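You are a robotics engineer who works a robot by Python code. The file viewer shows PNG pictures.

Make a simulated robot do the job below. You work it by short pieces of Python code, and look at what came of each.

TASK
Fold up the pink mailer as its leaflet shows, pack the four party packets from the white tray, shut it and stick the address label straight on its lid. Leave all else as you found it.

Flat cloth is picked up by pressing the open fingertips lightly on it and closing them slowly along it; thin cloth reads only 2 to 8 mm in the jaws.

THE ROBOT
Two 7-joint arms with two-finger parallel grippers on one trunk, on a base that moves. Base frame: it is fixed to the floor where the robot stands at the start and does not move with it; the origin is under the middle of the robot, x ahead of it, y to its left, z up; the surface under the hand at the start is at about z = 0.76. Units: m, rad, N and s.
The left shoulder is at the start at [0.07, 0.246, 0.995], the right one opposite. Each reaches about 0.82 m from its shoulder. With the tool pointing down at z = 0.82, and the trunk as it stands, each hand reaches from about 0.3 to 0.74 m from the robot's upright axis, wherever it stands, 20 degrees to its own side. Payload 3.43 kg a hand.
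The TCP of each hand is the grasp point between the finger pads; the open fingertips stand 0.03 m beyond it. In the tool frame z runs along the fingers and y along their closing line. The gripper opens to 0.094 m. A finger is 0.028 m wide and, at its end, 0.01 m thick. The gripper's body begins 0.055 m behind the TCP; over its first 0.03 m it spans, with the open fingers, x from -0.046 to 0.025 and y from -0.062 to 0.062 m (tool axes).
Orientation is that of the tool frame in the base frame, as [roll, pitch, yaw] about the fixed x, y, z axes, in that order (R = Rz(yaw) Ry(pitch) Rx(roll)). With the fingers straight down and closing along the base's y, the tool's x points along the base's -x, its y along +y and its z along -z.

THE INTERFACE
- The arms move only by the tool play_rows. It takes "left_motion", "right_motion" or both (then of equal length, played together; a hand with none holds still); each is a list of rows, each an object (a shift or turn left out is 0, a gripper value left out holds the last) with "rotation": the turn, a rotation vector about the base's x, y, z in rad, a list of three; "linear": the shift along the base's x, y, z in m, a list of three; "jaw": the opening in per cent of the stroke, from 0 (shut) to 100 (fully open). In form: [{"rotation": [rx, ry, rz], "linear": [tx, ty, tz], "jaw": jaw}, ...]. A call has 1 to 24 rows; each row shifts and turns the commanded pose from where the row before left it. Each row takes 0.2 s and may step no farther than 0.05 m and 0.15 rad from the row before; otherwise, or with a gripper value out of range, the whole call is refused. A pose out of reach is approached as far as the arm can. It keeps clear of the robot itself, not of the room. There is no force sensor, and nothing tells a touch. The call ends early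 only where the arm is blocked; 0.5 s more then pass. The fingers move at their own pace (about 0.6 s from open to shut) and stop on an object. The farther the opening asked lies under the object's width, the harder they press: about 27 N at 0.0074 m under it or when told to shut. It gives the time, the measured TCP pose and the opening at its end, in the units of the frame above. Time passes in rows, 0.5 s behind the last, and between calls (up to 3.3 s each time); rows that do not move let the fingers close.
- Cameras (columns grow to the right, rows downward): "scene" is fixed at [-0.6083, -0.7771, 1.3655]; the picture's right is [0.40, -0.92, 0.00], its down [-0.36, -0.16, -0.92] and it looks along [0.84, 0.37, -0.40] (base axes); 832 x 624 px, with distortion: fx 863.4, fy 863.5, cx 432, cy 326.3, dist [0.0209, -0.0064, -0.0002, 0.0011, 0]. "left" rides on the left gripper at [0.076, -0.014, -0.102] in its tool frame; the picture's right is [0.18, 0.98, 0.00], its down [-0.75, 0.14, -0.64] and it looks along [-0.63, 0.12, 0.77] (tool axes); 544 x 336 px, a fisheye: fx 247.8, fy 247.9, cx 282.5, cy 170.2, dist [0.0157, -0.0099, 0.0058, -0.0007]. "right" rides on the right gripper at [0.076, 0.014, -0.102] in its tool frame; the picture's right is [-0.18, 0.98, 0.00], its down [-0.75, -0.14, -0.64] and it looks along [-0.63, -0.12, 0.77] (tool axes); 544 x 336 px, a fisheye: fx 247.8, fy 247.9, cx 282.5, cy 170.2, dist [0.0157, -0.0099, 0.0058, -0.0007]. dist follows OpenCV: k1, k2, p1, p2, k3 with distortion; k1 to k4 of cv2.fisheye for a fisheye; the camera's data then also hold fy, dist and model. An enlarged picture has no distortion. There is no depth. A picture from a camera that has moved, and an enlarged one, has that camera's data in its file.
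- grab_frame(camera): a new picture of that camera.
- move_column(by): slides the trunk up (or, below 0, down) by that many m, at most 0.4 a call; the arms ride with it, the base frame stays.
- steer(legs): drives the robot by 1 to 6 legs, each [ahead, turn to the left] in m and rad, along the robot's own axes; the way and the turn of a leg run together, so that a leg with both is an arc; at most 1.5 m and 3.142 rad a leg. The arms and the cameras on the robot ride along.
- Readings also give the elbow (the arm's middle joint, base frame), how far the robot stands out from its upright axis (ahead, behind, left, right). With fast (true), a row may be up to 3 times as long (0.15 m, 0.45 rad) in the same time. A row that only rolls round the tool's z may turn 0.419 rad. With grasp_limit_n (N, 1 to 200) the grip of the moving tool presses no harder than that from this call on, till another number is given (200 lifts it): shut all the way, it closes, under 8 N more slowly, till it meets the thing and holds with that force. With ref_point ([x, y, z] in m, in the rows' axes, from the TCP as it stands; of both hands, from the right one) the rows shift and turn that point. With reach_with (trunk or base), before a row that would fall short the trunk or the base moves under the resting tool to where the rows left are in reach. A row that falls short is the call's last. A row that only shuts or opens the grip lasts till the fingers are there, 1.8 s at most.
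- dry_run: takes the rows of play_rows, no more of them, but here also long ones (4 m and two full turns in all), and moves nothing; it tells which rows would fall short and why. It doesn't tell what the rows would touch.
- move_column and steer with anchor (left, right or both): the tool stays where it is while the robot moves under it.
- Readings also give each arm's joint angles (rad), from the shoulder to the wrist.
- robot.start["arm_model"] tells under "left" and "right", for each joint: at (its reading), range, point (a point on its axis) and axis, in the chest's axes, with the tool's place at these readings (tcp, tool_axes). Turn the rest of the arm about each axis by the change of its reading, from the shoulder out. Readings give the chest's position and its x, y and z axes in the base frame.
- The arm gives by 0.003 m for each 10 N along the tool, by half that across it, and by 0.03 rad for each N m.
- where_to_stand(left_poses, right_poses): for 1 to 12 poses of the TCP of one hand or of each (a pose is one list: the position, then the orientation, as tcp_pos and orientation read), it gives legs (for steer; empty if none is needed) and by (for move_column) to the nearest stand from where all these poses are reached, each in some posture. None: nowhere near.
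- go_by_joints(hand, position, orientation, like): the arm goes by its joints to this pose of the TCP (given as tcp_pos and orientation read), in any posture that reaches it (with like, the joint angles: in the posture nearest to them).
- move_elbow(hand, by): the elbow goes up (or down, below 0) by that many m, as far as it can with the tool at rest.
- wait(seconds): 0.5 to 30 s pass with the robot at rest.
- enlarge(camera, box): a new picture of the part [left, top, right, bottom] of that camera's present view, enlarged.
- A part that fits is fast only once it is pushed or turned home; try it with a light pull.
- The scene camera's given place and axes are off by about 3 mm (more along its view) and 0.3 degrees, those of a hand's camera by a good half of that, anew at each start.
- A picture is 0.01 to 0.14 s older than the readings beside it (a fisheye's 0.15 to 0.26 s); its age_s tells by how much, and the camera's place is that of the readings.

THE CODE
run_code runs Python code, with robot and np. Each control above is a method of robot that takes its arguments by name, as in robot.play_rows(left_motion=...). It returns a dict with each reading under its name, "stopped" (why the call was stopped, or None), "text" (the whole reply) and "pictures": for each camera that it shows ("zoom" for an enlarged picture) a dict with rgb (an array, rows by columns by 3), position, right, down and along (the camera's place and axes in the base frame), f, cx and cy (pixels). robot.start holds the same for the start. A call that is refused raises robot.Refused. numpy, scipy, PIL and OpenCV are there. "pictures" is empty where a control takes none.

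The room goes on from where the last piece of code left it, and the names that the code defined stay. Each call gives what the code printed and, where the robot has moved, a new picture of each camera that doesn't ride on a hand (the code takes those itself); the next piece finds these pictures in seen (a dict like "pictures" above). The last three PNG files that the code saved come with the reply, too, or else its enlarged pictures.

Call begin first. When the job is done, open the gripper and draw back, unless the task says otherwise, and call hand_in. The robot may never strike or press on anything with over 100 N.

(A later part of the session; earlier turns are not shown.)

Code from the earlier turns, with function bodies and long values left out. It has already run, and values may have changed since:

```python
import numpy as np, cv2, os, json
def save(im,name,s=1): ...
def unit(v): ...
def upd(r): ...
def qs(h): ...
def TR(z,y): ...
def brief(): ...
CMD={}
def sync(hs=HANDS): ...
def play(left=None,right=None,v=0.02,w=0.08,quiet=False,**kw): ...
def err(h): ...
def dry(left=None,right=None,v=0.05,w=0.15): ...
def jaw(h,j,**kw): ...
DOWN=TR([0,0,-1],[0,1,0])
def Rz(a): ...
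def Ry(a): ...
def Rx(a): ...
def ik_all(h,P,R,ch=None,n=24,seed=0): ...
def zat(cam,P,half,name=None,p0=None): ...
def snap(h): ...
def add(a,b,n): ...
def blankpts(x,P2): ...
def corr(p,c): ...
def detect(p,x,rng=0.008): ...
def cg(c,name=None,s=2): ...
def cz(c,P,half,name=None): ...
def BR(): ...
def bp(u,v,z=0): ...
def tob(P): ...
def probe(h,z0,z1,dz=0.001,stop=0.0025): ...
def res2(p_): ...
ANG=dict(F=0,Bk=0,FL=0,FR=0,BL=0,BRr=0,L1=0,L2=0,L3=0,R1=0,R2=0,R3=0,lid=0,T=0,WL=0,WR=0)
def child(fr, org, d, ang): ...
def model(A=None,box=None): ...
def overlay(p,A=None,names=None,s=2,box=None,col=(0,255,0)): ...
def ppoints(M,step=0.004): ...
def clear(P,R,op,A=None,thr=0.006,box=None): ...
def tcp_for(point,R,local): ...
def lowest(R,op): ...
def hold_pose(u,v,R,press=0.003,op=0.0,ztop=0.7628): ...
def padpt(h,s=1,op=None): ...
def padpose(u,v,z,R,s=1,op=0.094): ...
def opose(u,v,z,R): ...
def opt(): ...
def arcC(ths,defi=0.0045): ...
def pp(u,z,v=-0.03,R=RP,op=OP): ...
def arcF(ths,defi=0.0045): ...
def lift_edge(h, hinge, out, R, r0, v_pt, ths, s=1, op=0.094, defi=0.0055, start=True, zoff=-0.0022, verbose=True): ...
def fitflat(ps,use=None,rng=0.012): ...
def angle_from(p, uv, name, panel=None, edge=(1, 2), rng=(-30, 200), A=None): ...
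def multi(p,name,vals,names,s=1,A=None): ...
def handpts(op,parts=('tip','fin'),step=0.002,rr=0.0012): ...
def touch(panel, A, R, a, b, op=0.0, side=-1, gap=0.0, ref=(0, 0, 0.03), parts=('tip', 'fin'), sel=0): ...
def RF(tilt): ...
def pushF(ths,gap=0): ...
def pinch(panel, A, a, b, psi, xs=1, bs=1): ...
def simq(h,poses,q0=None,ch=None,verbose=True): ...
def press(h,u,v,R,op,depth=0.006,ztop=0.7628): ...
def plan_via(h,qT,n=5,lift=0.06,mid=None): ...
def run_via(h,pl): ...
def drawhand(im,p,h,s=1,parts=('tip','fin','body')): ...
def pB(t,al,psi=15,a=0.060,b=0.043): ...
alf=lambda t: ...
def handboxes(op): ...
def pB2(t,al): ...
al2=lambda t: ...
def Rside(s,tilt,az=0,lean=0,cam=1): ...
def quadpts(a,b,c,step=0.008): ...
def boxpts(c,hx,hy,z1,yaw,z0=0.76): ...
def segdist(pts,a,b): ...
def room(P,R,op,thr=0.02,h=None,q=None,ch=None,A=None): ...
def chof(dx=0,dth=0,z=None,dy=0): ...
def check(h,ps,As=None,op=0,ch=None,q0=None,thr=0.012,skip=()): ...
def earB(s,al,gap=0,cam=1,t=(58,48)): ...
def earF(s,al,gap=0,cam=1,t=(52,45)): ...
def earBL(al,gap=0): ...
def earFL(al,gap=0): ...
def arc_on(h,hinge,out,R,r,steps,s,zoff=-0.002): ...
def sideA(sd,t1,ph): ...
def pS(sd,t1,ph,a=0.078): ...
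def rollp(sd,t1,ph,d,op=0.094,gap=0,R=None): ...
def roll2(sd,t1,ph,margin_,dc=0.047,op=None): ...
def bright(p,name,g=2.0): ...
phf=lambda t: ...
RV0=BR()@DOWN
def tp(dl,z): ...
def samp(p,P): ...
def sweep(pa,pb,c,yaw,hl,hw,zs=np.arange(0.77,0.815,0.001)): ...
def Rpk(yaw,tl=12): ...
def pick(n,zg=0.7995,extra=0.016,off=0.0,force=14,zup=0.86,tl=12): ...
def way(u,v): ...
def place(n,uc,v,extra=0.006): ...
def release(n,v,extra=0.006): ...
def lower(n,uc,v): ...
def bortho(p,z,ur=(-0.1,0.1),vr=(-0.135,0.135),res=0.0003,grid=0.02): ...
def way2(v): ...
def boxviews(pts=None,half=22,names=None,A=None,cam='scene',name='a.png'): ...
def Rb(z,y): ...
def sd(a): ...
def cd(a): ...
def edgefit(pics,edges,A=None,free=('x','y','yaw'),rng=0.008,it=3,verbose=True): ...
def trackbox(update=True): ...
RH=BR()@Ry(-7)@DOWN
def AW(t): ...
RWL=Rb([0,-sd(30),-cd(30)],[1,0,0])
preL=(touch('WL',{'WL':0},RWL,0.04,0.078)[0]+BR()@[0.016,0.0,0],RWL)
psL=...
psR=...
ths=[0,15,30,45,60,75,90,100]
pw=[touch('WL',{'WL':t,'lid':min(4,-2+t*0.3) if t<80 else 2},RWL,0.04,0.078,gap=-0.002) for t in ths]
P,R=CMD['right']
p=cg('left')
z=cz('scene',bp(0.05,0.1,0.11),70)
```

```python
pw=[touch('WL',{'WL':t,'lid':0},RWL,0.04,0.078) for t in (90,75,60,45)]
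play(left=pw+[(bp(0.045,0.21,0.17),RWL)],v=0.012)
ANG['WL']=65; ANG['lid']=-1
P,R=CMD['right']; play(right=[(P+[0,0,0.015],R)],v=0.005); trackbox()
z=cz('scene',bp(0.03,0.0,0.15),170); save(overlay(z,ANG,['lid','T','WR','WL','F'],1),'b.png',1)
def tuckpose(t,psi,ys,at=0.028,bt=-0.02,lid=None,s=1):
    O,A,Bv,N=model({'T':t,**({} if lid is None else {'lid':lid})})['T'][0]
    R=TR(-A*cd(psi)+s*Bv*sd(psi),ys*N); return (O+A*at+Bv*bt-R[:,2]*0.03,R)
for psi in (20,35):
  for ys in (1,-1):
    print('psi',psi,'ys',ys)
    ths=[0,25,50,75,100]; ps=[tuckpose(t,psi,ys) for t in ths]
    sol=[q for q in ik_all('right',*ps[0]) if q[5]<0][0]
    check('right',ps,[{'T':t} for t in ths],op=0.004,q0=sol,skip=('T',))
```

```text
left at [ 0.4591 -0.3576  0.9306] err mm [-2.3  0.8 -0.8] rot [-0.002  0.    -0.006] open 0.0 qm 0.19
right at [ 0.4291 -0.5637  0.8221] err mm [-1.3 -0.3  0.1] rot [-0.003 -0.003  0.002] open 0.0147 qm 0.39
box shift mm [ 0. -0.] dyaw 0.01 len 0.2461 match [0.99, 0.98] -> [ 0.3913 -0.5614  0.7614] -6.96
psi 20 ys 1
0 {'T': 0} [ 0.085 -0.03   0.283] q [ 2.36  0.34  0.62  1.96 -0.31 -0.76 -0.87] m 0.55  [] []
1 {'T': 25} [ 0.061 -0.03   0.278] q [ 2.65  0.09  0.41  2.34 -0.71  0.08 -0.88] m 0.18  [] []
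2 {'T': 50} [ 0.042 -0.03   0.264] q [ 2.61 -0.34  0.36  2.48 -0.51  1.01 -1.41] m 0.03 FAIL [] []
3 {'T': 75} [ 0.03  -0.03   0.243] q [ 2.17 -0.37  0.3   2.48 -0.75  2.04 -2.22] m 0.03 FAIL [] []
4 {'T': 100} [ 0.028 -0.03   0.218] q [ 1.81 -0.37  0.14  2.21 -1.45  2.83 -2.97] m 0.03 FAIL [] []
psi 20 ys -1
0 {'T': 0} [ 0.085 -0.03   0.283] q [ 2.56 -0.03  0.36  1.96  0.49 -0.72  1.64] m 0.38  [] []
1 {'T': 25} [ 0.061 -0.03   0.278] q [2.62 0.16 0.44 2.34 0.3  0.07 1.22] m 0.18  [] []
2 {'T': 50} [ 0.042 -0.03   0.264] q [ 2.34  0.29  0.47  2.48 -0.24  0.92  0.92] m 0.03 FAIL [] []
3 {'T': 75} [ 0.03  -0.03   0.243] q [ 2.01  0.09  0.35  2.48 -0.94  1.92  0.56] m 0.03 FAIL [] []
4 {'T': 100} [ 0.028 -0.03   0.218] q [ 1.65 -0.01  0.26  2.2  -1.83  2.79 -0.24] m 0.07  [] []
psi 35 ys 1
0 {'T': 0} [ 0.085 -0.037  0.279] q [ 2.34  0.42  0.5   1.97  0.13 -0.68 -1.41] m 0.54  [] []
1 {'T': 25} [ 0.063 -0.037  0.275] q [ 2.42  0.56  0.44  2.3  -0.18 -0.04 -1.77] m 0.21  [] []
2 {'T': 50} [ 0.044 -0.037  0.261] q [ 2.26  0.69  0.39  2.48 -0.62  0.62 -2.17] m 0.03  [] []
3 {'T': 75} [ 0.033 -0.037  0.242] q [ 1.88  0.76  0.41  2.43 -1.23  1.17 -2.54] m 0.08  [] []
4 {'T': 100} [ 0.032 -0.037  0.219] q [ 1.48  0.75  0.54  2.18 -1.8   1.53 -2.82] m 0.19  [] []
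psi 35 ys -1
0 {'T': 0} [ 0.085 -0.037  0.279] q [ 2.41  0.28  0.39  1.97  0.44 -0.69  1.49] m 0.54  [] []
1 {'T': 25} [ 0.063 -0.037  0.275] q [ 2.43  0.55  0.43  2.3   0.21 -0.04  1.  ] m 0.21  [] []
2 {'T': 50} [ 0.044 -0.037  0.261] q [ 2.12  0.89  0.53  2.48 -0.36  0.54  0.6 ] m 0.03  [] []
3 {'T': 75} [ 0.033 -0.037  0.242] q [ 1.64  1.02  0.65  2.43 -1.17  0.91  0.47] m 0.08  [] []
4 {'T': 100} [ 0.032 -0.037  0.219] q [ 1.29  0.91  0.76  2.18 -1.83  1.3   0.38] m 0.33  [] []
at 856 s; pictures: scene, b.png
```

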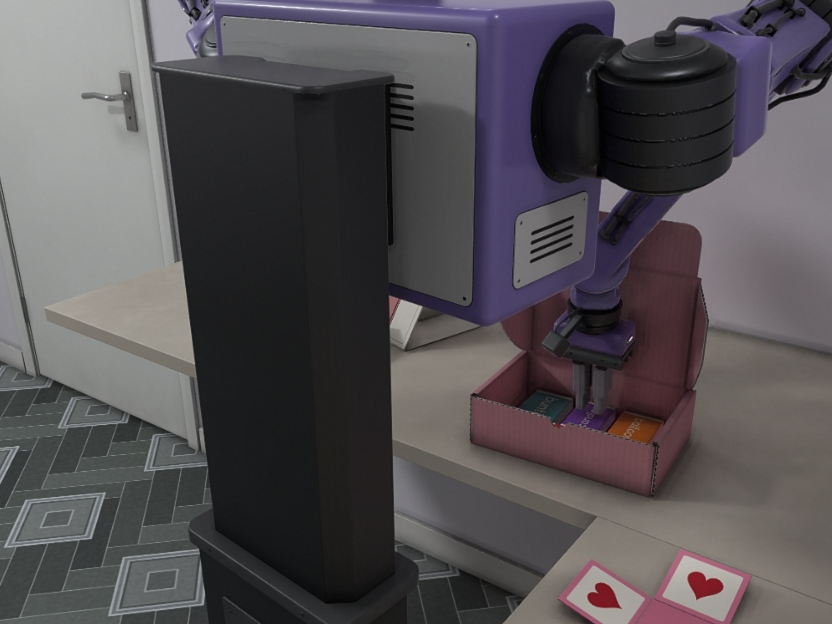

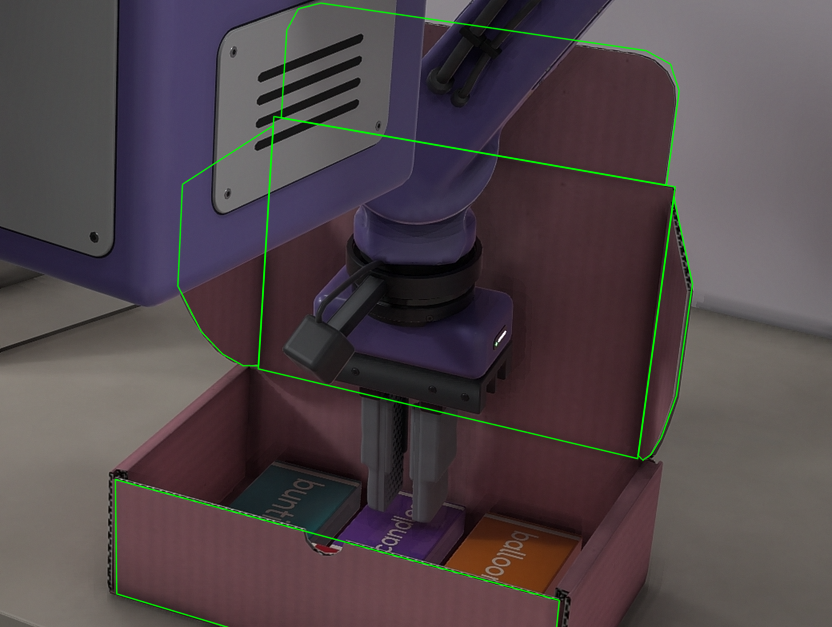

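```python
for psi,at,bt in ((55,0.036,-0.062),(62,0.04,-0.066)):
  for ys in (-1,1):
    print('psi',psi,'ys',ys)
    ths=[0,25,50,75,100]; ps=[tuckpose(t,psi,ys,at,bt,lid=-2-t*0.05) for t in ths]
    print(ps[0][1][:,0].round(2))
    sol=[q for q in ik_all('right',*ps[0]) if q[5]<0][0]
    check('right',ps,[{'T':t,'lid':-2-t*0.05} for t in ths],op=0.006,q0=sol,skip=('T',))
RSH=BR()@Rx(-10)@DOWN
print(RSH.round(2))
```

```text
psi 55 ys -1
[0.1  0.57 0.82]
0 {'T': 0, 'lid': -2.0} [ 0.089 -0.087  0.28 ] q [ 2.33  0.38  0.19  1.87  0.95 -1.07  1.09] m 0.64  [] []
1 {'T': 25, 'lid': -3.25} [ 0.071 -0.087  0.276] q [ 2.38  0.62  0.21  2.1   0.94 -0.7   0.44] m 0.41  [] []
2 {'T': 50, 'lid': -4.5} [ 0.056 -0.087  0.264] q [ 2.23  1.    0.32  2.23  0.91 -0.42 -0.27] m 0.28  [] []
3 {'T': 75, 'lid': -5.75} [ 0.047 -0.087  0.245] q [ 1.72  1.26  0.71  2.22  0.97 -0.45 -0.93] m 0.3  [] []
4 {'T': 100, 'lid': -7.0} [ 0.047 -0.087  0.223] q [ 1.36  1.18  0.9   2.07  1.17 -0.82 -1.37] m 0.45  ['WR:body:3.1'] []
psi 55 ys 1
[-0.1  -0.57 -0.82]
0 {'T': 0, 'lid': -2.0} [ 0.089 -0.087  0.28 ] q [ 1.84  0.98  0.96  1.88 -0.17 -0.98 -1.28] m 0.64  [] []
1 {'T': 25, 'lid': -3.25} [ 0.071 -0.087  0.276] q [ 1.8   1.18  0.98  2.1  -0.44 -0.64 -1.64] m 0.41  [] []
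2 {'T': 50, 'lid': -4.5} [ 0.056 -0.087  0.264] q [ 1.51  1.33  1.14  2.23 -0.45 -0.36 -2.27] m 0.28  [] []
3 {'T': 75, 'lid': -5.75} [ 0.047 -0.087  0.245] q [ 0.16  1.28  2.37  2.22 -0.37 -0.35 -2.97] m 0.03  [] []
4 {'T': 100, 'lid': -7.0} [ 0.047 -0.087  0.223] q [ 0.01  0.99  2.54  2.13 -0.8  -0.41 -2.97] m 0.03 FAIL ['WR:body:3.1'] []
psi 62 ys -1
[0.1  0.46 0.88]
0 {'T': 0, 'lid': -2.0} [ 0.089 -0.092  0.281] q [ 2.28  0.34  0.13  1.84  1.16 -1.24  1.  ] m 0.67  [] []
1 {'T': 25, 'lid': -3.25} [ 0.07  -0.092  0.277] q [ 2.34  0.5   0.12  2.04  1.2  -0.99  0.37] m 0.48  [] []
2 {'T': 50, 'lid': -4.5} [ 0.055 -0.092  0.264] q [ 2.28  0.73  0.15  2.14  1.26 -0.84 -0.3 ] m 0.37  [] []
3 {'T': 75, 'lid': -5.75} [ 0.046 -0.092  0.245] q [ 2.06  0.92  0.26  2.13  1.31 -0.88 -0.87] m 0.38  [] []
4 {'T': 100, 'lid': -7.0} [ 0.046 -0.092  0.223] q [ 1.74  0.96  0.46  2.    1.34 -1.09 -1.26] m 0.52  ['WR:fin:-1.1'] []
psi 62 ys 1
[-0.1  -0.46 -0.88]
0 {'T': 0, 'lid': -2.0} [ 0.089 -0.092  0.281] q [ 2.22  0.6   0.33  1.84  0.76 -1.07 -1.97] m 0.67  [] []
1 {'T': 25, 'lid': -3.25} [ 0.07  -0.092  0.277] q [ 2.25  0.82  0.34  2.04  0.67 -0.77 -2.51] m 0.48  [] []
2 {'T': 50, 'lid': -4.5} [ 0.055 -0.092  0.264] q [ 2.02  1.15  0.55  2.14  0.44 -0.55 -2.97] m 0.03  [] []
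3 {'T': 75, 'lid': -5.75} [ 0.046 -0.092  0.245] q [ 0.26  1.27  2.3   2.13 -0.24 -0.56 -2.97] m 0.03  [] []
4 {'T': 100, 'lid': -7.0} [ 0.046 -0.092  0.223] q [ 0.09  0.98  2.54  2.01 -0.59 -0.71 -2.97] m 0.03 FAIL ['WR:fin:-1.1'] []
[[-0.99  0.12 -0.02]
 [ 0.12  0.98 -0.17]
 [ 0.   -0.17 -0.98]]
at 856 s; pictures: none, as the robot has not moved
```

```python
OPS=0.08
def spine(u,dz=0.0,vin=0.1135,s=1,lean=10):
    R=BR()@Rx(-s*lean)@DOWN
    return (bp(u,s*vin,0.0747+dz)-R@np.array([0,-s*(OPS/2+0.0112),0.03]),R)
psL=[(bp(0.0,0.235,0.14),BR()@Rx(-12)@Rz(-45)@DOWN),(bp(-0.035,0.21,0.125),RSH),spine(-0.035,0.02),spine(-0.035,0.004)]
check('left',psL,op=OPS)
TP=lambda t,lid:tuckpose(t,52,-1,0.035,-0.058,lid=lid)
P0,R0=TP(0,-1)
psR=[(bp(0.02,0.0,0.1),RH),(bp(-0.03,-0.05,0.14),BR()@Ry(-2)@DOWN),(bp(-0.04,-0.15,0.15),RV0),(bp(0.0,-0.24,0.18),RV0)]
q=check('right',psR,op=0.015)
psR2=[(bp(0.05,-0.26,0.22),BR()@Rx(20)@Rz(-45)@DOWN),(bp(0.08,-0.22,0.29),BR()@Rx(40)@Rz(-90)@DOWN),(P0-R0[:,2]*0.085,R0),(P0,R0)]
check('right',psR2,op=0.04,q0=q); print(R0.round(2))
```

```text
0 None [-0.     0.235  0.14 ] q [ 2.08  0.93  0.39  2.44 -1.84 -0.76  1.12] m 0.07  [] []
1 None [-0.035  0.21   0.125] q [ 1.81  0.89  0.59  2.47 -1.96 -0.95  2.16] m 0.04  [] []
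2 None [-0.035  0.169  0.115] q [ 1.71  0.71  0.71  2.39 -1.94 -0.97  2.29] m 0.12  [] []
3 None [-0.035  0.169  0.099] q [ 1.66  0.7   0.71  2.35 -1.99 -0.96  2.3 ] m 0.16  ['FL:tip:6.2', 'L1:tip:3.0', 'L2:tip:2.9', 'L3:tip:2.9'] []
0 None [0.02 0.   0.1 ] q [ 1.91  0.03  0.65  1.99 -1.6  -0.74  2.  ] m 0.43  [] []
1 None [-0.03 -0.05  0.14] q [ 2.07  0.21  0.6   2.25 -1.54 -0.72  1.88] m 0.27  [] []
2 None [-0.04 -0.15  0.15] q [ 2.22  0.5   0.35  2.34 -1.53 -0.67  1.56] m 0.18  [] []
3 None [ 0.   -0.24  0.18] q [ 2.4   0.72  0.19  2.21 -1.2  -0.76  1.01] m 0.31  [] []
0 None [ 0.05 -0.26  0.22] q [ 2.42  0.9   0.22  1.94 -0.53 -0.91  1.09] m 0.55  [] []
1 None [ 0.08 -0.22  0.29] q [ 2.44  0.86  0.26  1.82  0.07 -1.11  1.61] m 0.52  [] []
2 None [ 0.087 -0.149  0.332] q [ 2.39  0.86  0.42  1.87  0.24 -1.13  1.64] m 0.58  [] []
3 None [ 0.085 -0.082  0.28 ] q [ 2.19  0.74  0.53  1.91  0.22 -0.86  1.51] m 0.6  [] []
[[ 0.1   0.99  0.08]
 [ 0.61 -0.12  0.78]
 [ 0.79 -0.03 -0.62]]
at 856 s; pictures: none, as the robot has not moved
```

```python
play(right=psR,v=0.025,w=0.12)
r=upd(robot.steer(legs=[[-0.07,0.0]],anchor='both')); sync(); brief()
psL=[(bp(0.005,0.235,0.14),BR()@Rx(-12)@Rz(-45)@DOWN,OPS/0.094*100),(bp(-0.03,0.215,0.125),RSH),spine(-0.03,0.02),spine(-0.03,0.004)]
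check('left',psL,op=OPS)
play(left=psL,v=0.025,w=0.12)
robot.wait(seconds=0.5); p=cg('left'); save(overlay(p,ANG,['lid','WL','L1','L2','L3','F'],2),'a.png',1)
z=cz('scene',bp(-0.03,0.12,0.09),50); save(overlay(z,ANG,['L1','L2','L3','F','WL'],1),'b.png',1); trackbox()
```

```text
right at [ 0.3615 -0.7998  0.9411] err mm [-0.7 -0.2 -0.3] rot [-0.001 -0.002  0.003] open 0.0147 qm 0.3
left [ 0.4632 -0.3587  0.9308] z [-0.08 -0.5  -0.87] y [ 0.99 -0.15 -0.  ] open 0.0 q [ 2.04  0.97  0.55  2.1  -1.07 -0.52 -0.61] elb [ 0.39 -0.02  1.31]
right [ 0.3612 -0.801   0.9413] z [-0. -0. -1.] y [ 0.15  0.99 -0.  ] open 0.0147 q [ 2.24  0.7   0.36  1.95 -1.01 -0.88  0.86] elb [ 0.14 -0.88  1.37]
t 862.4 base [0.0125, -0.4006, -0.305] chest [0.015, -0.3982, 1.249] stopped None
0 None [0.005 0.235 0.14 ] q [ 2.25  0.35  0.19  2.21 -1.33 -0.19  0.66] m 0.3  [] []
1 None [-0.03   0.215  0.125] q [ 2.26 -0.1   0.13  2.27 -1.05  0.17  1.31] m 0.24  [] []
2 None [-0.03   0.169  0.115] q [ 2.22 -0.19  0.23  2.19 -0.96  0.12  1.38] m 0.21  [] []
3 None [-0.03   0.169  0.099] q [ 2.17 -0.23  0.21  2.15 -0.96  0.16  1.37] m 0.17  ['FL:tip:6.3', 'L1:tip:3.0', 'L2:tip:2.9', 'L3:tip:2.9'] []
left at [ 0.38   -0.3889  0.8618] err mm [-2.  1.  1.] rot [-0.001  0.001  0.003] open 0.0802 qm 0.23
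box shift mm [ 0.1 -0. ] dyaw -0.05 len 0.2462 match [0.99, 0.98] -> [ 0.3914 -0.5614  0.7614] -7.02
at 868 s; pictures: scene, a.png, b.png
```

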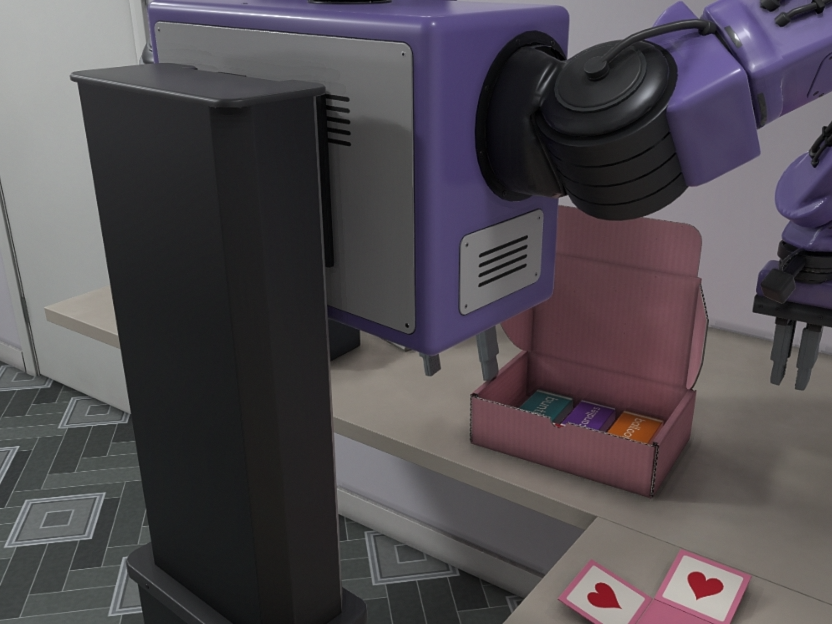

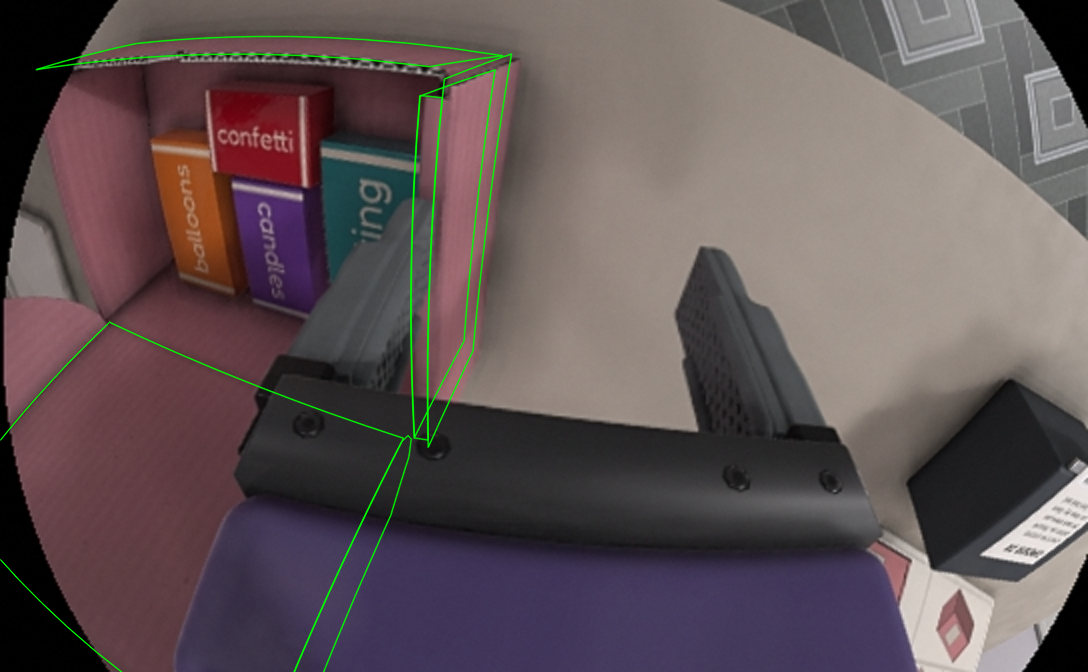

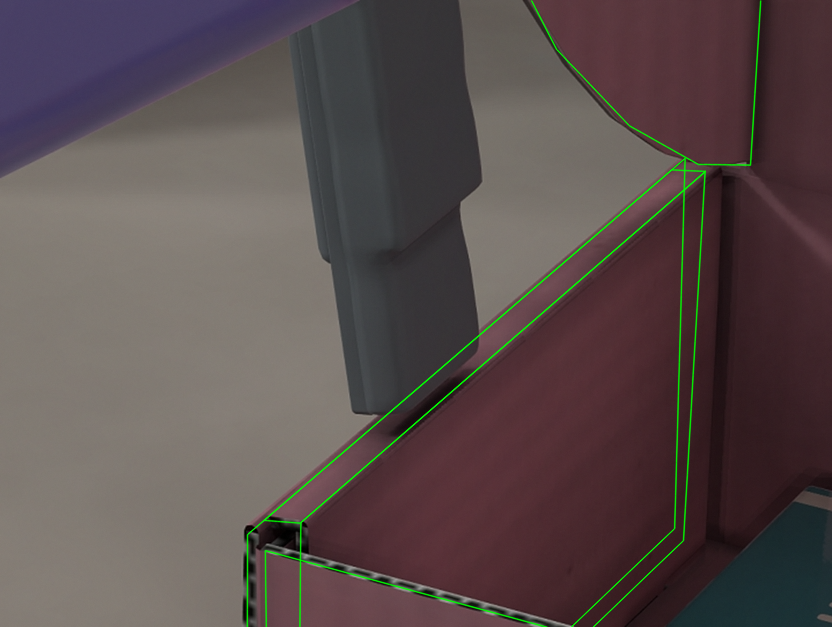

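```python
z0=CMD['left'][0][2]
probe('left',z0-0.002,z0-0.014,0.001,0.0046); err('left'); print(qs('left')); trackbox()
P0,R0=TP(0,-1)
psR2=[(bp(0.05,-0.26,0.22),BR()@Rx(20)@Rz(-45)@DOWN,40),(bp(0.08,-0.22,0.29),BR()@Rx(40)@Rz(-90)@DOWN),(P0-R0[:,2]*0.085,R0)]
ths=[0,25,50,75,100]
check('right',psR2+[TP(t,-1-t*0.04) for t in ths],[None]*3+[{'T':t,'lid':-1-t*0.04} for t in ths],op=0.006,skip=('T',))
play(right=psR2,v=0.03,w=0.12)
robot.wait(seconds=0.6); p=cg('right'); save(overlay(p,ANG,['lid','T','WR','Bk','F'],2),'a.png',1)
```

```text
[(0.8588, 0.8599), (0.8578, 0.859), (0.8568, 0.8581), (0.8558, 0.858), (0.8548, 0.8577), (0.8538, 0.8576), (0.8528, 0.8578), (0.8518, 0.8575)]
left at [ 0.3805 -0.39    0.8575] err mm [-1.5 -0.1  5.7] rot [-0.013  0.001  0.002] open 0.0807 qm 0.23
[ 2.14  -0.171  0.218  2.149 -0.7    0.143  1.072]
box shift mm [0. 0.] dyaw 0.0 len 0.2462 match [0.99, 0.98] -> [ 0.3914 -0.5614  0.7614] -7.02
0 None [ 0.05 -0.26  0.22] q [ 2.18  0.81  0.44  1.65 -0.4  -1.04  1.05] m 0.78  [] []
1 None [ 0.08 -0.22  0.29] q [ 2.2   0.75  0.46  1.5   0.17 -1.26  1.64] m 0.77  [] []
2 None [ 0.087 -0.149  0.332] q [ 2.17  0.74  0.58  1.55  0.33 -1.28  1.69] m 0.8  [] []
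3 {'T': 0, 'lid': -1.0} [ 0.085 -0.082  0.28 ] q [ 2.04  0.63  0.64  1.61  0.3  -1.04  1.58] m 0.91  [] []
4 {'T': 25, 'lid': -2.0} [ 0.066 -0.082  0.276] q [ 2.06  0.86  0.67  1.89  0.1  -0.61  1.11] m 0.63  [] []
5 {'T': 50, 'lid': -3.0} [ 0.05  -0.082  0.263] q [ 1.76  1.12  0.92  2.05 -0.04 -0.32  0.55] m 0.47  [] []
6 {'T': 75, 'lid': -4.0} [ 0.041 -0.082  0.244] q [ 0.9   1.22  1.68  2.05  0.18 -0.29 -0.29] m 0.46  [] []
7 {'T': 100, 'lid': -5.0} [ 0.041 -0.082  0.222] q [ 0.39  1.07  2.1   1.89  0.38 -0.57 -0.87] m 0.47  ['WR:body:0.4'] []
right at [ 0.4587 -0.7181  1.0937] err mm [-0.4  1.4 -0.1] rot [-0.005  0.002 -0.003] open 0.0381 qm 0.8
at 876 s; pictures: scene, a.png
```

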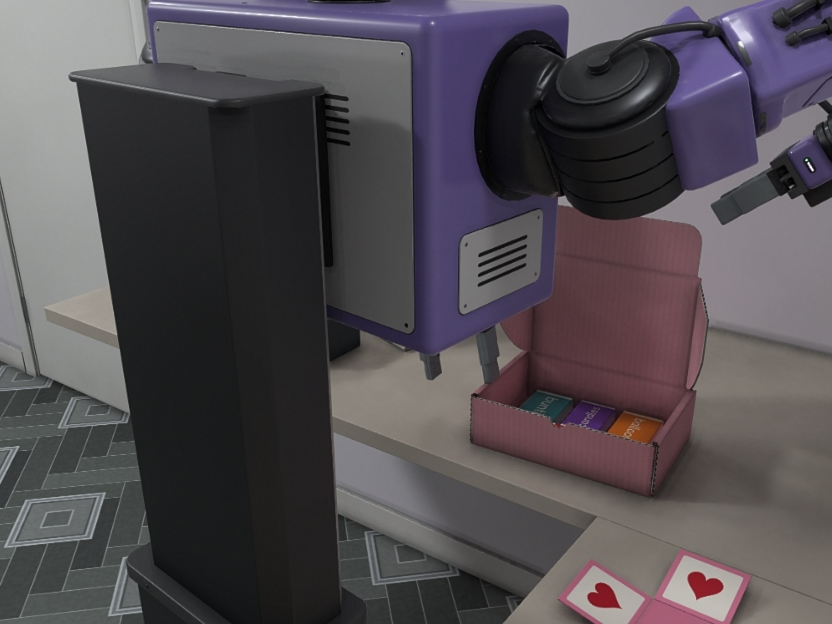

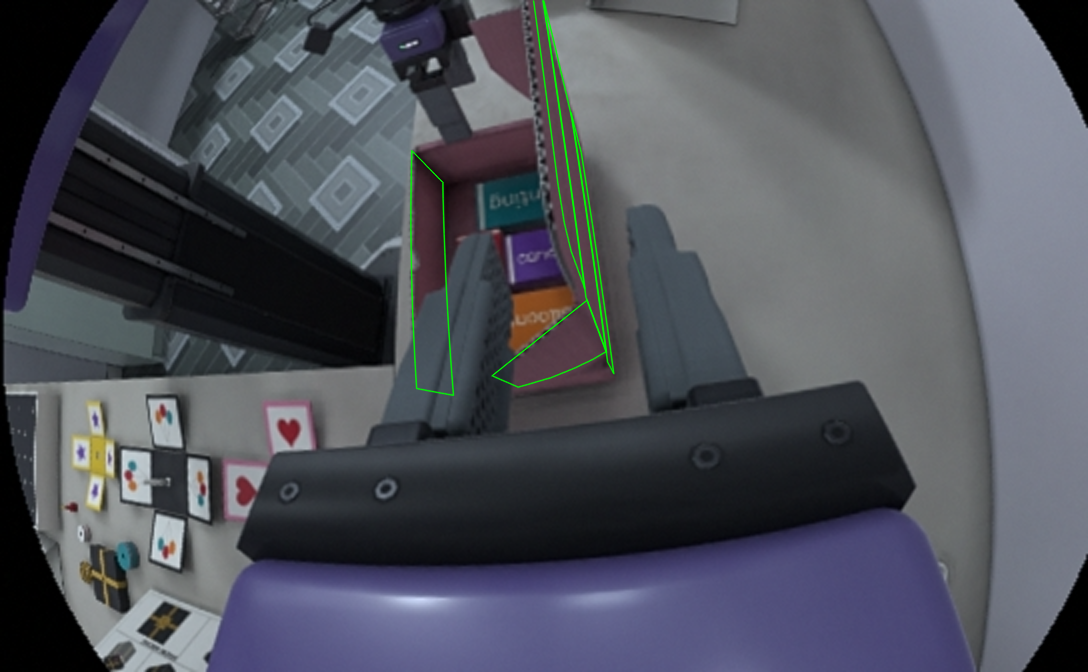

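```python
P0,R0=TP(0,-0.5)
play(right=[(P0,R0,35)],v=0.015)
jaw('right',14); jaw('right',0); upd(robot.wait(seconds=0.5)); err('right')
LT=lambda t:-0.5-t*0.03
dry(right=[TP(t,LT(t)) for t in range(10,101,10)])
play(right=[TP(t,LT(t)) for t in range(5,51,5)],v=0.01,w=0.09); err('left'); print(qs('right')); trackbox()
robot.wait(seconds=0.5)
z=cz('scene',bp(0.05,-0.06,0.19),130); save(overlay(z,{'T':50,'lid':LT(50)},['lid','T','WR','F'],1),'b.png',1)
```

```text
right at [ 0.4639 -0.652   1.0423] err mm [-0.3  0.6  0.8] rot [0.003 0.002 0.   ] open 0.033 qm 0.9
right open 0.013 None
right open 0.0066 None
right at [ 0.4634 -0.6524  1.0415] err mm [-0.8  0.2 -0. ] rot [ 0.004  0.001 -0.005] open 0.0066 qm 0.9
every row is in reach
right at [ 0.4267 -0.6472  1.0252] err mm [-1.4  1.   1.1] rot [ 0.     0.007 -0.007] open 0.0066 qm 0.45
left at [ 0.3803 -0.3898  0.8573] err mm [-1.7  0.1  5.5] rot [-0.018  0.     0.004] open 0.0808 qm 0.23
[ 1.752  1.138  0.925  2.068 -0.066 -0.298  0.555]
box shift mm [ 0.3 -0.1] dyaw 0.17 len 0.2462 match [0.99, 0.97] -> [ 0.3917 -0.5615  0.7614] -6.84
at 883 s; pictures: scene, b.png
```

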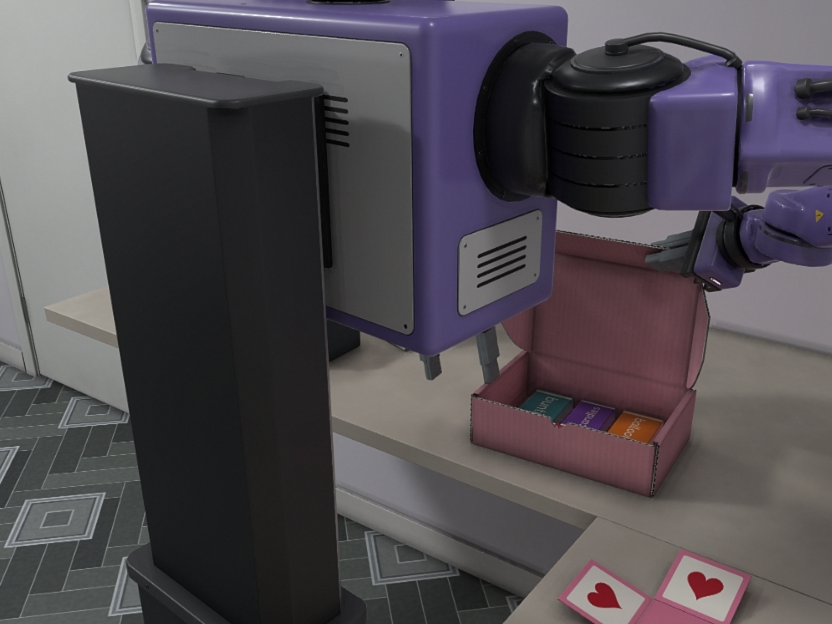

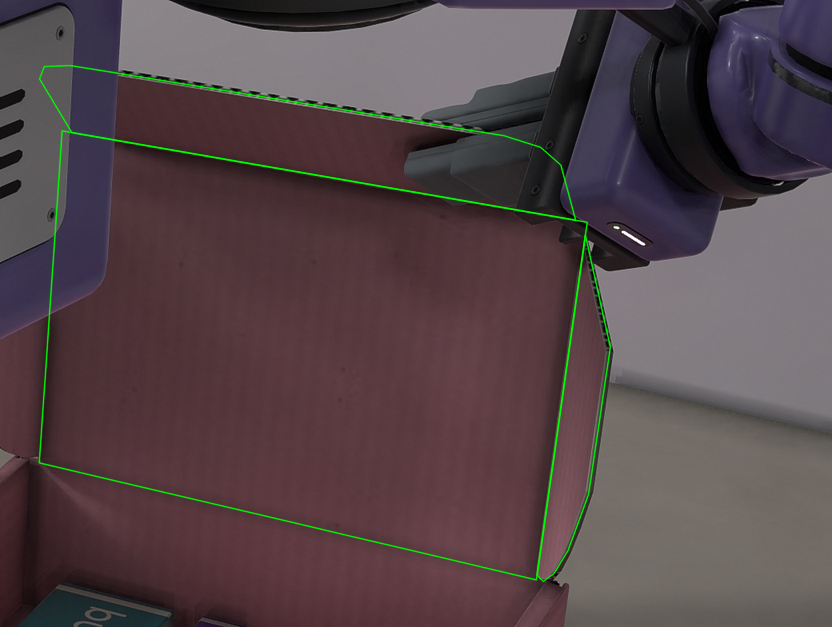

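```python
play(right=[TP(t,LT(t)) for t in range(55,91,5)],v=0.01,w=0.09); err('left'); print(qs('right'))
robot.wait(seconds=0.5)
z=cz('scene',bp(0.05,-0.1,0.2),70); save(overlay(z,{'T':90,'lid':LT(90)},['lid','T','WR','F'],1),'a.png',1)
play(right=[TP(t,LT(t)) for t in (94,98)],v=0.01,w=0.07); err('left'); trackbox()
robot.wait(seconds=0.5)
z=cz('scene',bp(0.05,-0.06,0.19),130); save(multi(z,'T',[90,98],['lid','T'],1,A={'lid':LT(98)}),'b.png',1)
```

```text
right at [ 0.4169 -0.646   0.9933] err mm [-1.1  0.9  2.1] rot [0.003 0.003 0.   ] open 0.0066 qm 0.53
left at [ 0.3802 -0.3896  0.8573] err mm [-1.8  0.3  5.5] rot [-0.018  0.     0.004] open 0.0808 qm 0.23
[ 0.539  1.152  1.962  1.979  0.407 -0.456 -0.77 ]
right at [ 0.4165 -0.6471  0.9854] err mm [-2.2 -0.1  1.5] rot [0.003 0.003 0.004] open 0.0066 qm 0.49
left at [ 0.3802 -0.3899  0.8573] err mm [-1.8 -0.   5.5] rot [-0.018  0.     0.004] open 0.0808 qm 0.23
box shift mm [ 0.8 -0. ] dyaw 0.47 len 0.2461 match [0.99, 0.97] -> [ 0.3925 -0.5617  0.7614] -6.38
at 887 s; pictures: scene, a.png, b.png
```

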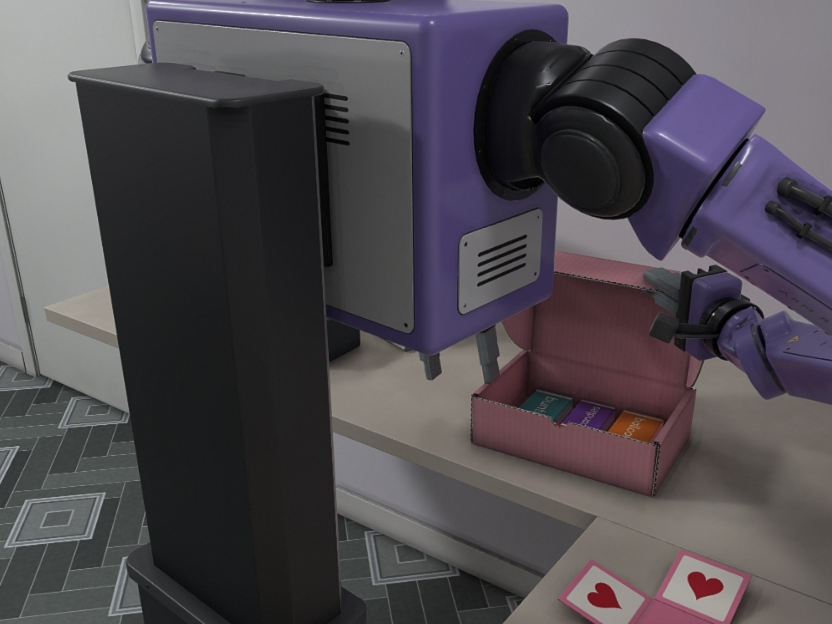

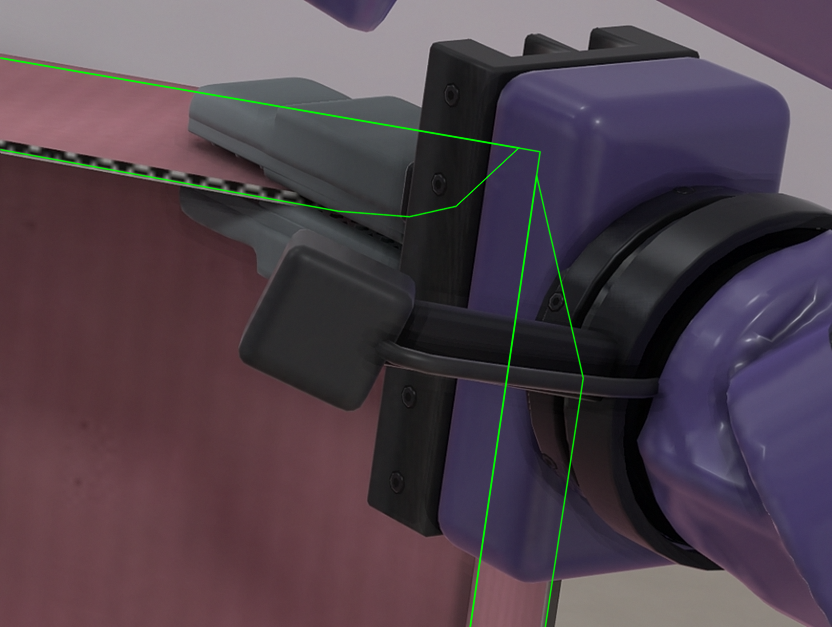

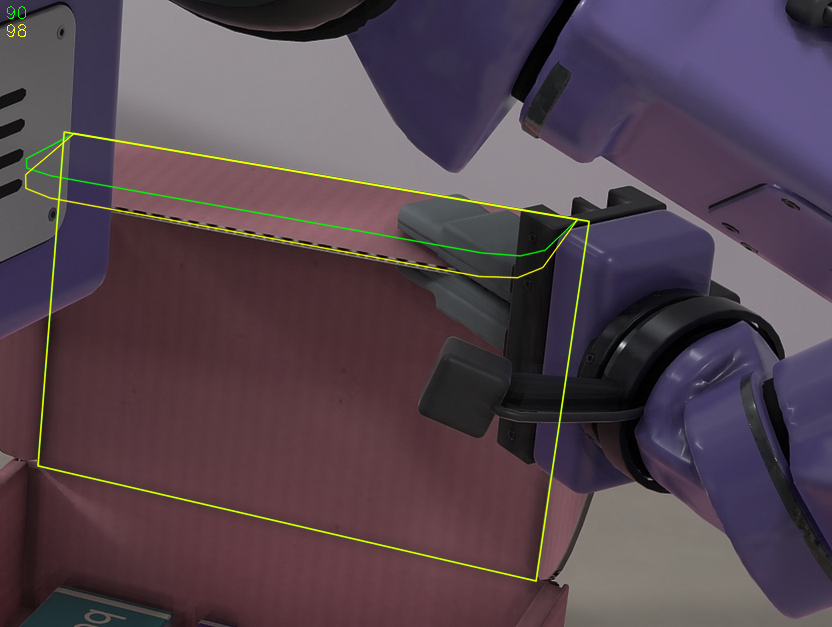

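```python
play(right=[TP(t,-1) for t in (90,82,75,68,62)],v=0.012,w=0.1)
jaw('right',25); P,R=CMD['right']
play(right=[(P-R[:,2]*0.08,R,25)],v=0.015); print(qs('right'))
robot.wait(seconds=0.5); trackbox()
z=cz('scene',bp(0.05,-0.03,0.17),150); save(multi(z,'T',[55,62,69],['lid','T','WR','WL'],1,A={'lid':0}),'b.png',1)
ANG['T']=62; ANG['lid']=0
def straddleW(lid,w=91,a=0.105,rw=0.04,dl=0.032,inc=35,ys=1,gl=0.0):
    M=model({'lid':lid,'WR':w}); O,A,Bv,N=M['lid'][0]; Ow,Aw,Bw,Nw=M['WR'][0]
    Pa=Ow+Aw*rw+Bw*a-Nw*0.0014            # on the wing's outer face
    Pb=Ow+Bv*dl+A*a-N*(0.0014+gl)         # on the lid's outer face
    y=unit(Pb-Pa); zc=unit(np.cross(y,A)); zc*=np.sign(zc@Bv)
    R=TR(zc*cd(inc)-A*sd(inc),y*ys)
    # leading corner of the fingertips touches
    xs=np.sign(R[:,0]@zc); return ((Pa+Pb)/2-R@np.array([xs*0.013,0,0.0295]),R,np.linalg.norm(Pb-Pa)/0.094*100)
for ys in (1,-1):
    lids=[0,15,30,45,55]; ps=[straddleW(l,ys=ys) for l in lids]; print(ys,ps[0][2],ps[0][1][:,0].round(2))
    sol=[q for q in ik_all('right',*ps[0][:2]) if q[5]<0][0]
    check('right',ps,[{'lid':l,'WR':91,'WL':91} for l in lids],op=ps[0][2]*0.00094,q0=sol)
```

```text
right at [ 0.4207 -0.6476  1.0161] err mm [ 0.3 -0.7  1.7] rot [ 0.001 -0.002 -0.002] open 0.0066 qm 0.43
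right open 0.0235 None
right at [ 0.3696 -0.7034  1.0395] err mm [-1.2  1.4  0.9] rot [ 0.001 -0.002 -0.002] open 0.0235 qm 0.34
[ 1.368  1.501  1.283  2.171 -0.054 -0.483  0.265]
box shift mm [-0.  0.] dyaw -0.0 len 0.2461 match [0.99, 0.96] -> [ 0.3925 -0.5617  0.7614] -6.38
1 56.140380822272164 [-0.3   0.49  0.82]
0 {'lid': 0, 'WR': 91, 'WL': 91} [ 0.081 -0.121  0.184] q [ 1.44  0.38  1.07  0.81  0.23 -2.03  1.59] m 0.78  ['lid:tip:-0.1', 'WR:tip:-0.4'] []
1 {'lid': 15, 'WR': 91, 'WL': 91} [ 0.052 -0.121  0.18 ] q [ 1.55  0.65  1.06  1.29 -0.12 -1.53  1.31] m 1.05  ['lid:tip:-0.1', 'WR:tip:-0.4'] []
2 {'lid': 30, 'WR': 91, 'WL': 91} [ 0.025 -0.121  0.169] q [ 1.58  0.85  1.05  1.6  -0.41 -1.16  1.12] m 0.91  ['lid:tip:-0.1', 'WR:tip:-0.4'] []
3 {'lid': 45, 'WR': 91, 'WL': 91} [ 0.002 -0.121  0.152] q [ 1.56  1.01  1.03  1.83 -0.69 -0.83  0.94] m 0.68  ['lid:tip:-0.1', 'WR:tip:-0.4'] []
4 {'lid': 55, 'WR': 91, 'WL': 91} [-0.011 -0.121  0.137] q [ 1.5   1.1   1.02  1.93 -0.87 -0.61  0.8 ] m 0.59  ['lid:tip:-0.1', 'WR:tip:-0.4'] []
-1 56.140380822272164 [ 0.3  -0.49 -0.82]
0 {'lid': 0, 'WR': 91, 'WL': 91} [ 0.081 -0.121  0.184] q [ 1.39  0.41  1.21  0.81  0.13 -2.06 -1.49] m 0.78  ['lid:tip:-0.1', 'WR:tip:-0.4'] []
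1 {'lid': 15, 'WR': 91, 'WL': 91} [ 0.052 -0.121  0.18 ] q [ 1.46  0.68  1.22  1.29 -0.22 -1.59 -1.75] m 1.08  ['lid:tip:-0.1', 'WR:tip:-0.4'] []
2 {'lid': 30, 'WR': 91, 'WL': 91} [ 0.025 -0.121  0.169] q [ 1.45  0.89  1.23  1.61 -0.51 -1.23 -1.93] m 0.91  ['lid:tip:-0.1', 'WR:tip:-0.4'] []
3 {'lid': 45, 'WR': 91, 'WL': 91} [ 0.002 -0.121  0.152] q [ 1.4   1.05  1.23  1.83 -0.79 -0.91 -2.11] m 0.68  ['lid:tip:-0.1', 'WR:tip:-0.4'] []
4 {'lid': 55, 'WR': 91, 'WL': 91} [-0.011 -0.121  0.137] q [ 1.33  1.13  1.22  1.93 -0.96 -0.69 -2.25] m 0.59  ['lid:tip:-0.1', 'WR:tip:-0.4'] []
at 893 s; pictures: scene, b.png
```

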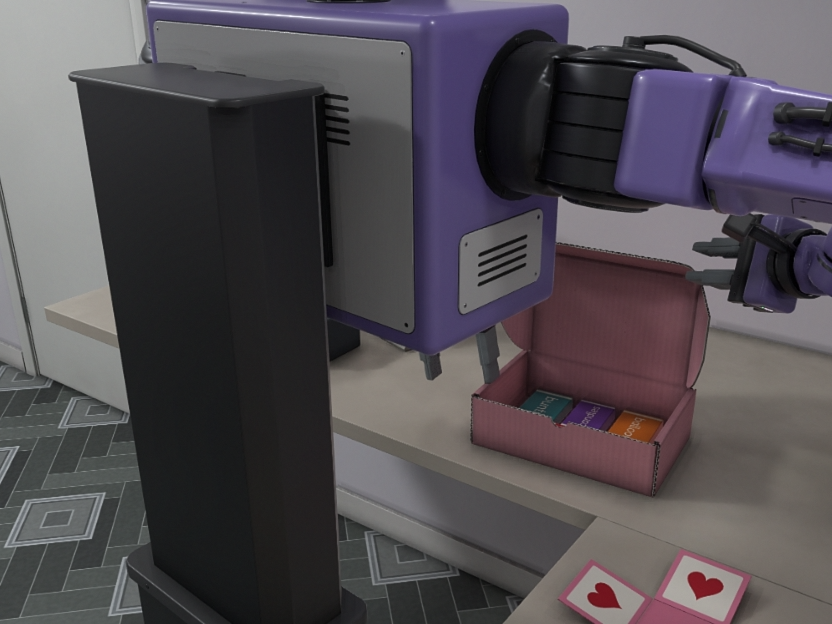

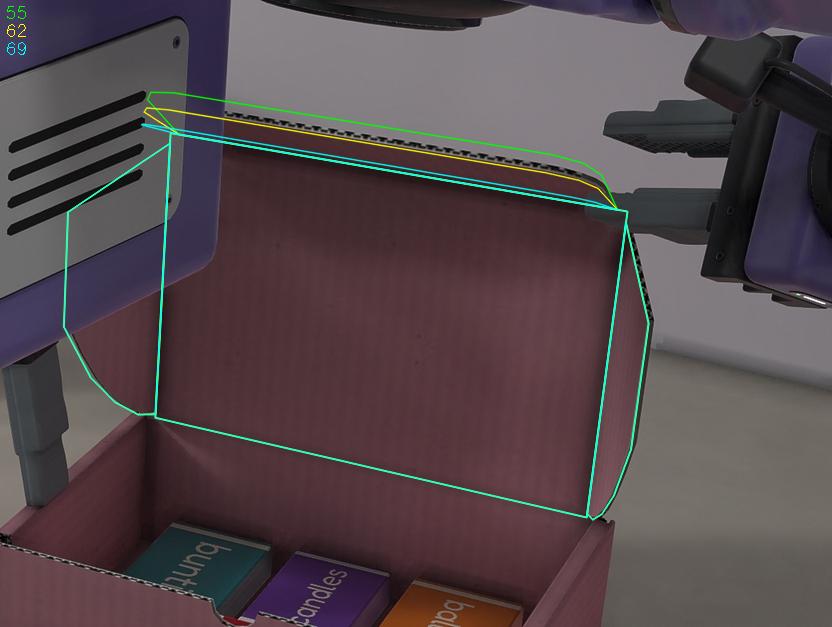

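```python
ANG['T']=59
def wingpush(s,lid,w,a=0.11,r=0.042,tl=35,gap=-0.0005,l0=-22,k=1.0):
    n='WL' if s>0 else 'WR'
    R=BR()@Ry(-(l0+k*lid))@TR([0,-s*sd(tl),-cd(tl)],[1,0,0])
    O,Aa,Bv,N=model({'lid':lid,n:w})[n][0]
    xs=np.sign(R[:,0]@N)
    return (O+Aa*r+Bv*a-N*(0.0014+gap)-R@np.array([xs*0.0135,0,0.0295]),R)
seq=[(0,50),(0,75),(0,94),(15,94),(30,94),(45,94),(55,94)]
for h,s in (('right',-1),('left',1)):
    ps=[wingpush(s,l,w) for l,w in seq]; print(h,ps[0][1].round(2).tolist())
    sol=[q for q in ik_all(h,*ps[0]) if q[5]<0][0]
    check(h,ps,[{'lid':l,'WR':w,'WL':w} for l,w in seq],op=0,q0=sol)
```

```text
right [[0.3, 0.92, -0.24], [0.79, -0.1, 0.6], [0.53, -0.37, -0.76]]
0 {'lid': 0, 'WR': 50, 'WL': 50} [ 0.055 -0.167  0.198] q [ 1.69  0.7   0.93  1.33 -0.13 -1.53  2.18] m 0.83  ['WR:tip:-3.5'] []
1 {'lid': 0, 'WR': 75, 'WL': 75} [ 0.047 -0.151  0.198] q [ 1.71  0.71  0.93  1.4  -0.17 -1.47  2.19] m 0.81  ['WR:tip:-1.9'] []
2 {'lid': 0, 'WR': 94, 'WL': 94} [ 0.045 -0.137  0.198] q [ 1.71  0.69  0.93  1.42 -0.18 -1.44  2.21] m 0.8  ['WR:tip:-1.8'] []
3 {'lid': 15, 'WR': 94, 'WL': 94} [ 0.014 -0.137  0.185] q [ 1.77  0.9   0.89  1.74 -0.5  -1.06  2.05] m 0.77  ['WR:tip:-1.8'] []
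4 {'lid': 30, 'WR': 94, 'WL': 94} [-0.013 -0.137  0.164] q [ 1.77  1.08  0.83  1.97 -0.85 -0.71  1.92] m 0.54  ['WR:tip:-1.8'] []
5 {'lid': 45, 'WR': 94, 'WL': 94} [-0.034 -0.137  0.137] q [ 1.7   1.19  0.75  2.09 -1.21 -0.35  1.8 ] m 0.42  ['WR:tip:-1.8'] []
6 {'lid': 55, 'WR': 94, 'WL': 94} [-0.043 -0.137  0.116] q [ 1.65  1.2   0.67  2.1  -1.55 -0.07  1.8 ] m 0.41  ['R1:tip:11.1', 'R2:tip:11.1', 'WR:tip:-1.8'] []
left [[-0.12, 0.92, -0.37], [0.84, -0.1, -0.54], [-0.53, -0.37, -0.76]]
0 {'lid': 0, 'WR': 50, 'WL': 50} [0.055 0.167 0.198] q [ 1.61  0.97  1.11  1.85 -0.62 -1.02 -0.52] m 0.66  ['WL:tip:-3.5'] []
1 {'lid': 0, 'WR': 75, 'WL': 75} [0.047 0.151 0.198] q [ 1.61  0.94  1.1   1.87 -0.65 -0.97 -0.49] m 0.64  ['WL:tip:-1.9'] []
2 {'lid': 0, 'WR': 94, 'WL': 94} [0.045 0.137 0.198] q [ 1.61  0.9   1.1   1.86 -0.66 -0.95 -0.47] m 0.65  ['WL:tip:-1.8'] []
3 {'lid': 15, 'WR': 94, 'WL': 94} [0.014 0.137 0.185] q [ 1.72  0.96  0.94  2.12 -1.2  -0.63 -0.29] m 0.4  ['WL:tip:-1.8'] []
4 {'lid': 30, 'WR': 94, 'WL': 94} [-0.013  0.137  0.164] q [ 1.67  0.98  0.87  2.29 -2.1  -0.55  0.32] m 0.22  ['WL:tip:-1.8'] []
5 {'lid': 45, 'WR': 94, 'WL': 94} [-0.034  0.137  0.137] q [ 1.33  1.02  1.    2.36 -2.74 -0.79  0.67] m 0.12  ['WL:tip:-1.8'] []
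6 {'lid': 55, 'WR': 94, 'WL': 94} [-0.043  0.137  0.116] q [-0.09  0.93  2.27  2.34 -2.83 -0.89 -0.06] m 0.03  ['L1:tip:11.1', 'L2:tip:11.1', 'WL:tip:-1.8'] []
at 893 s; pictures: none, as the robot has not moved
```

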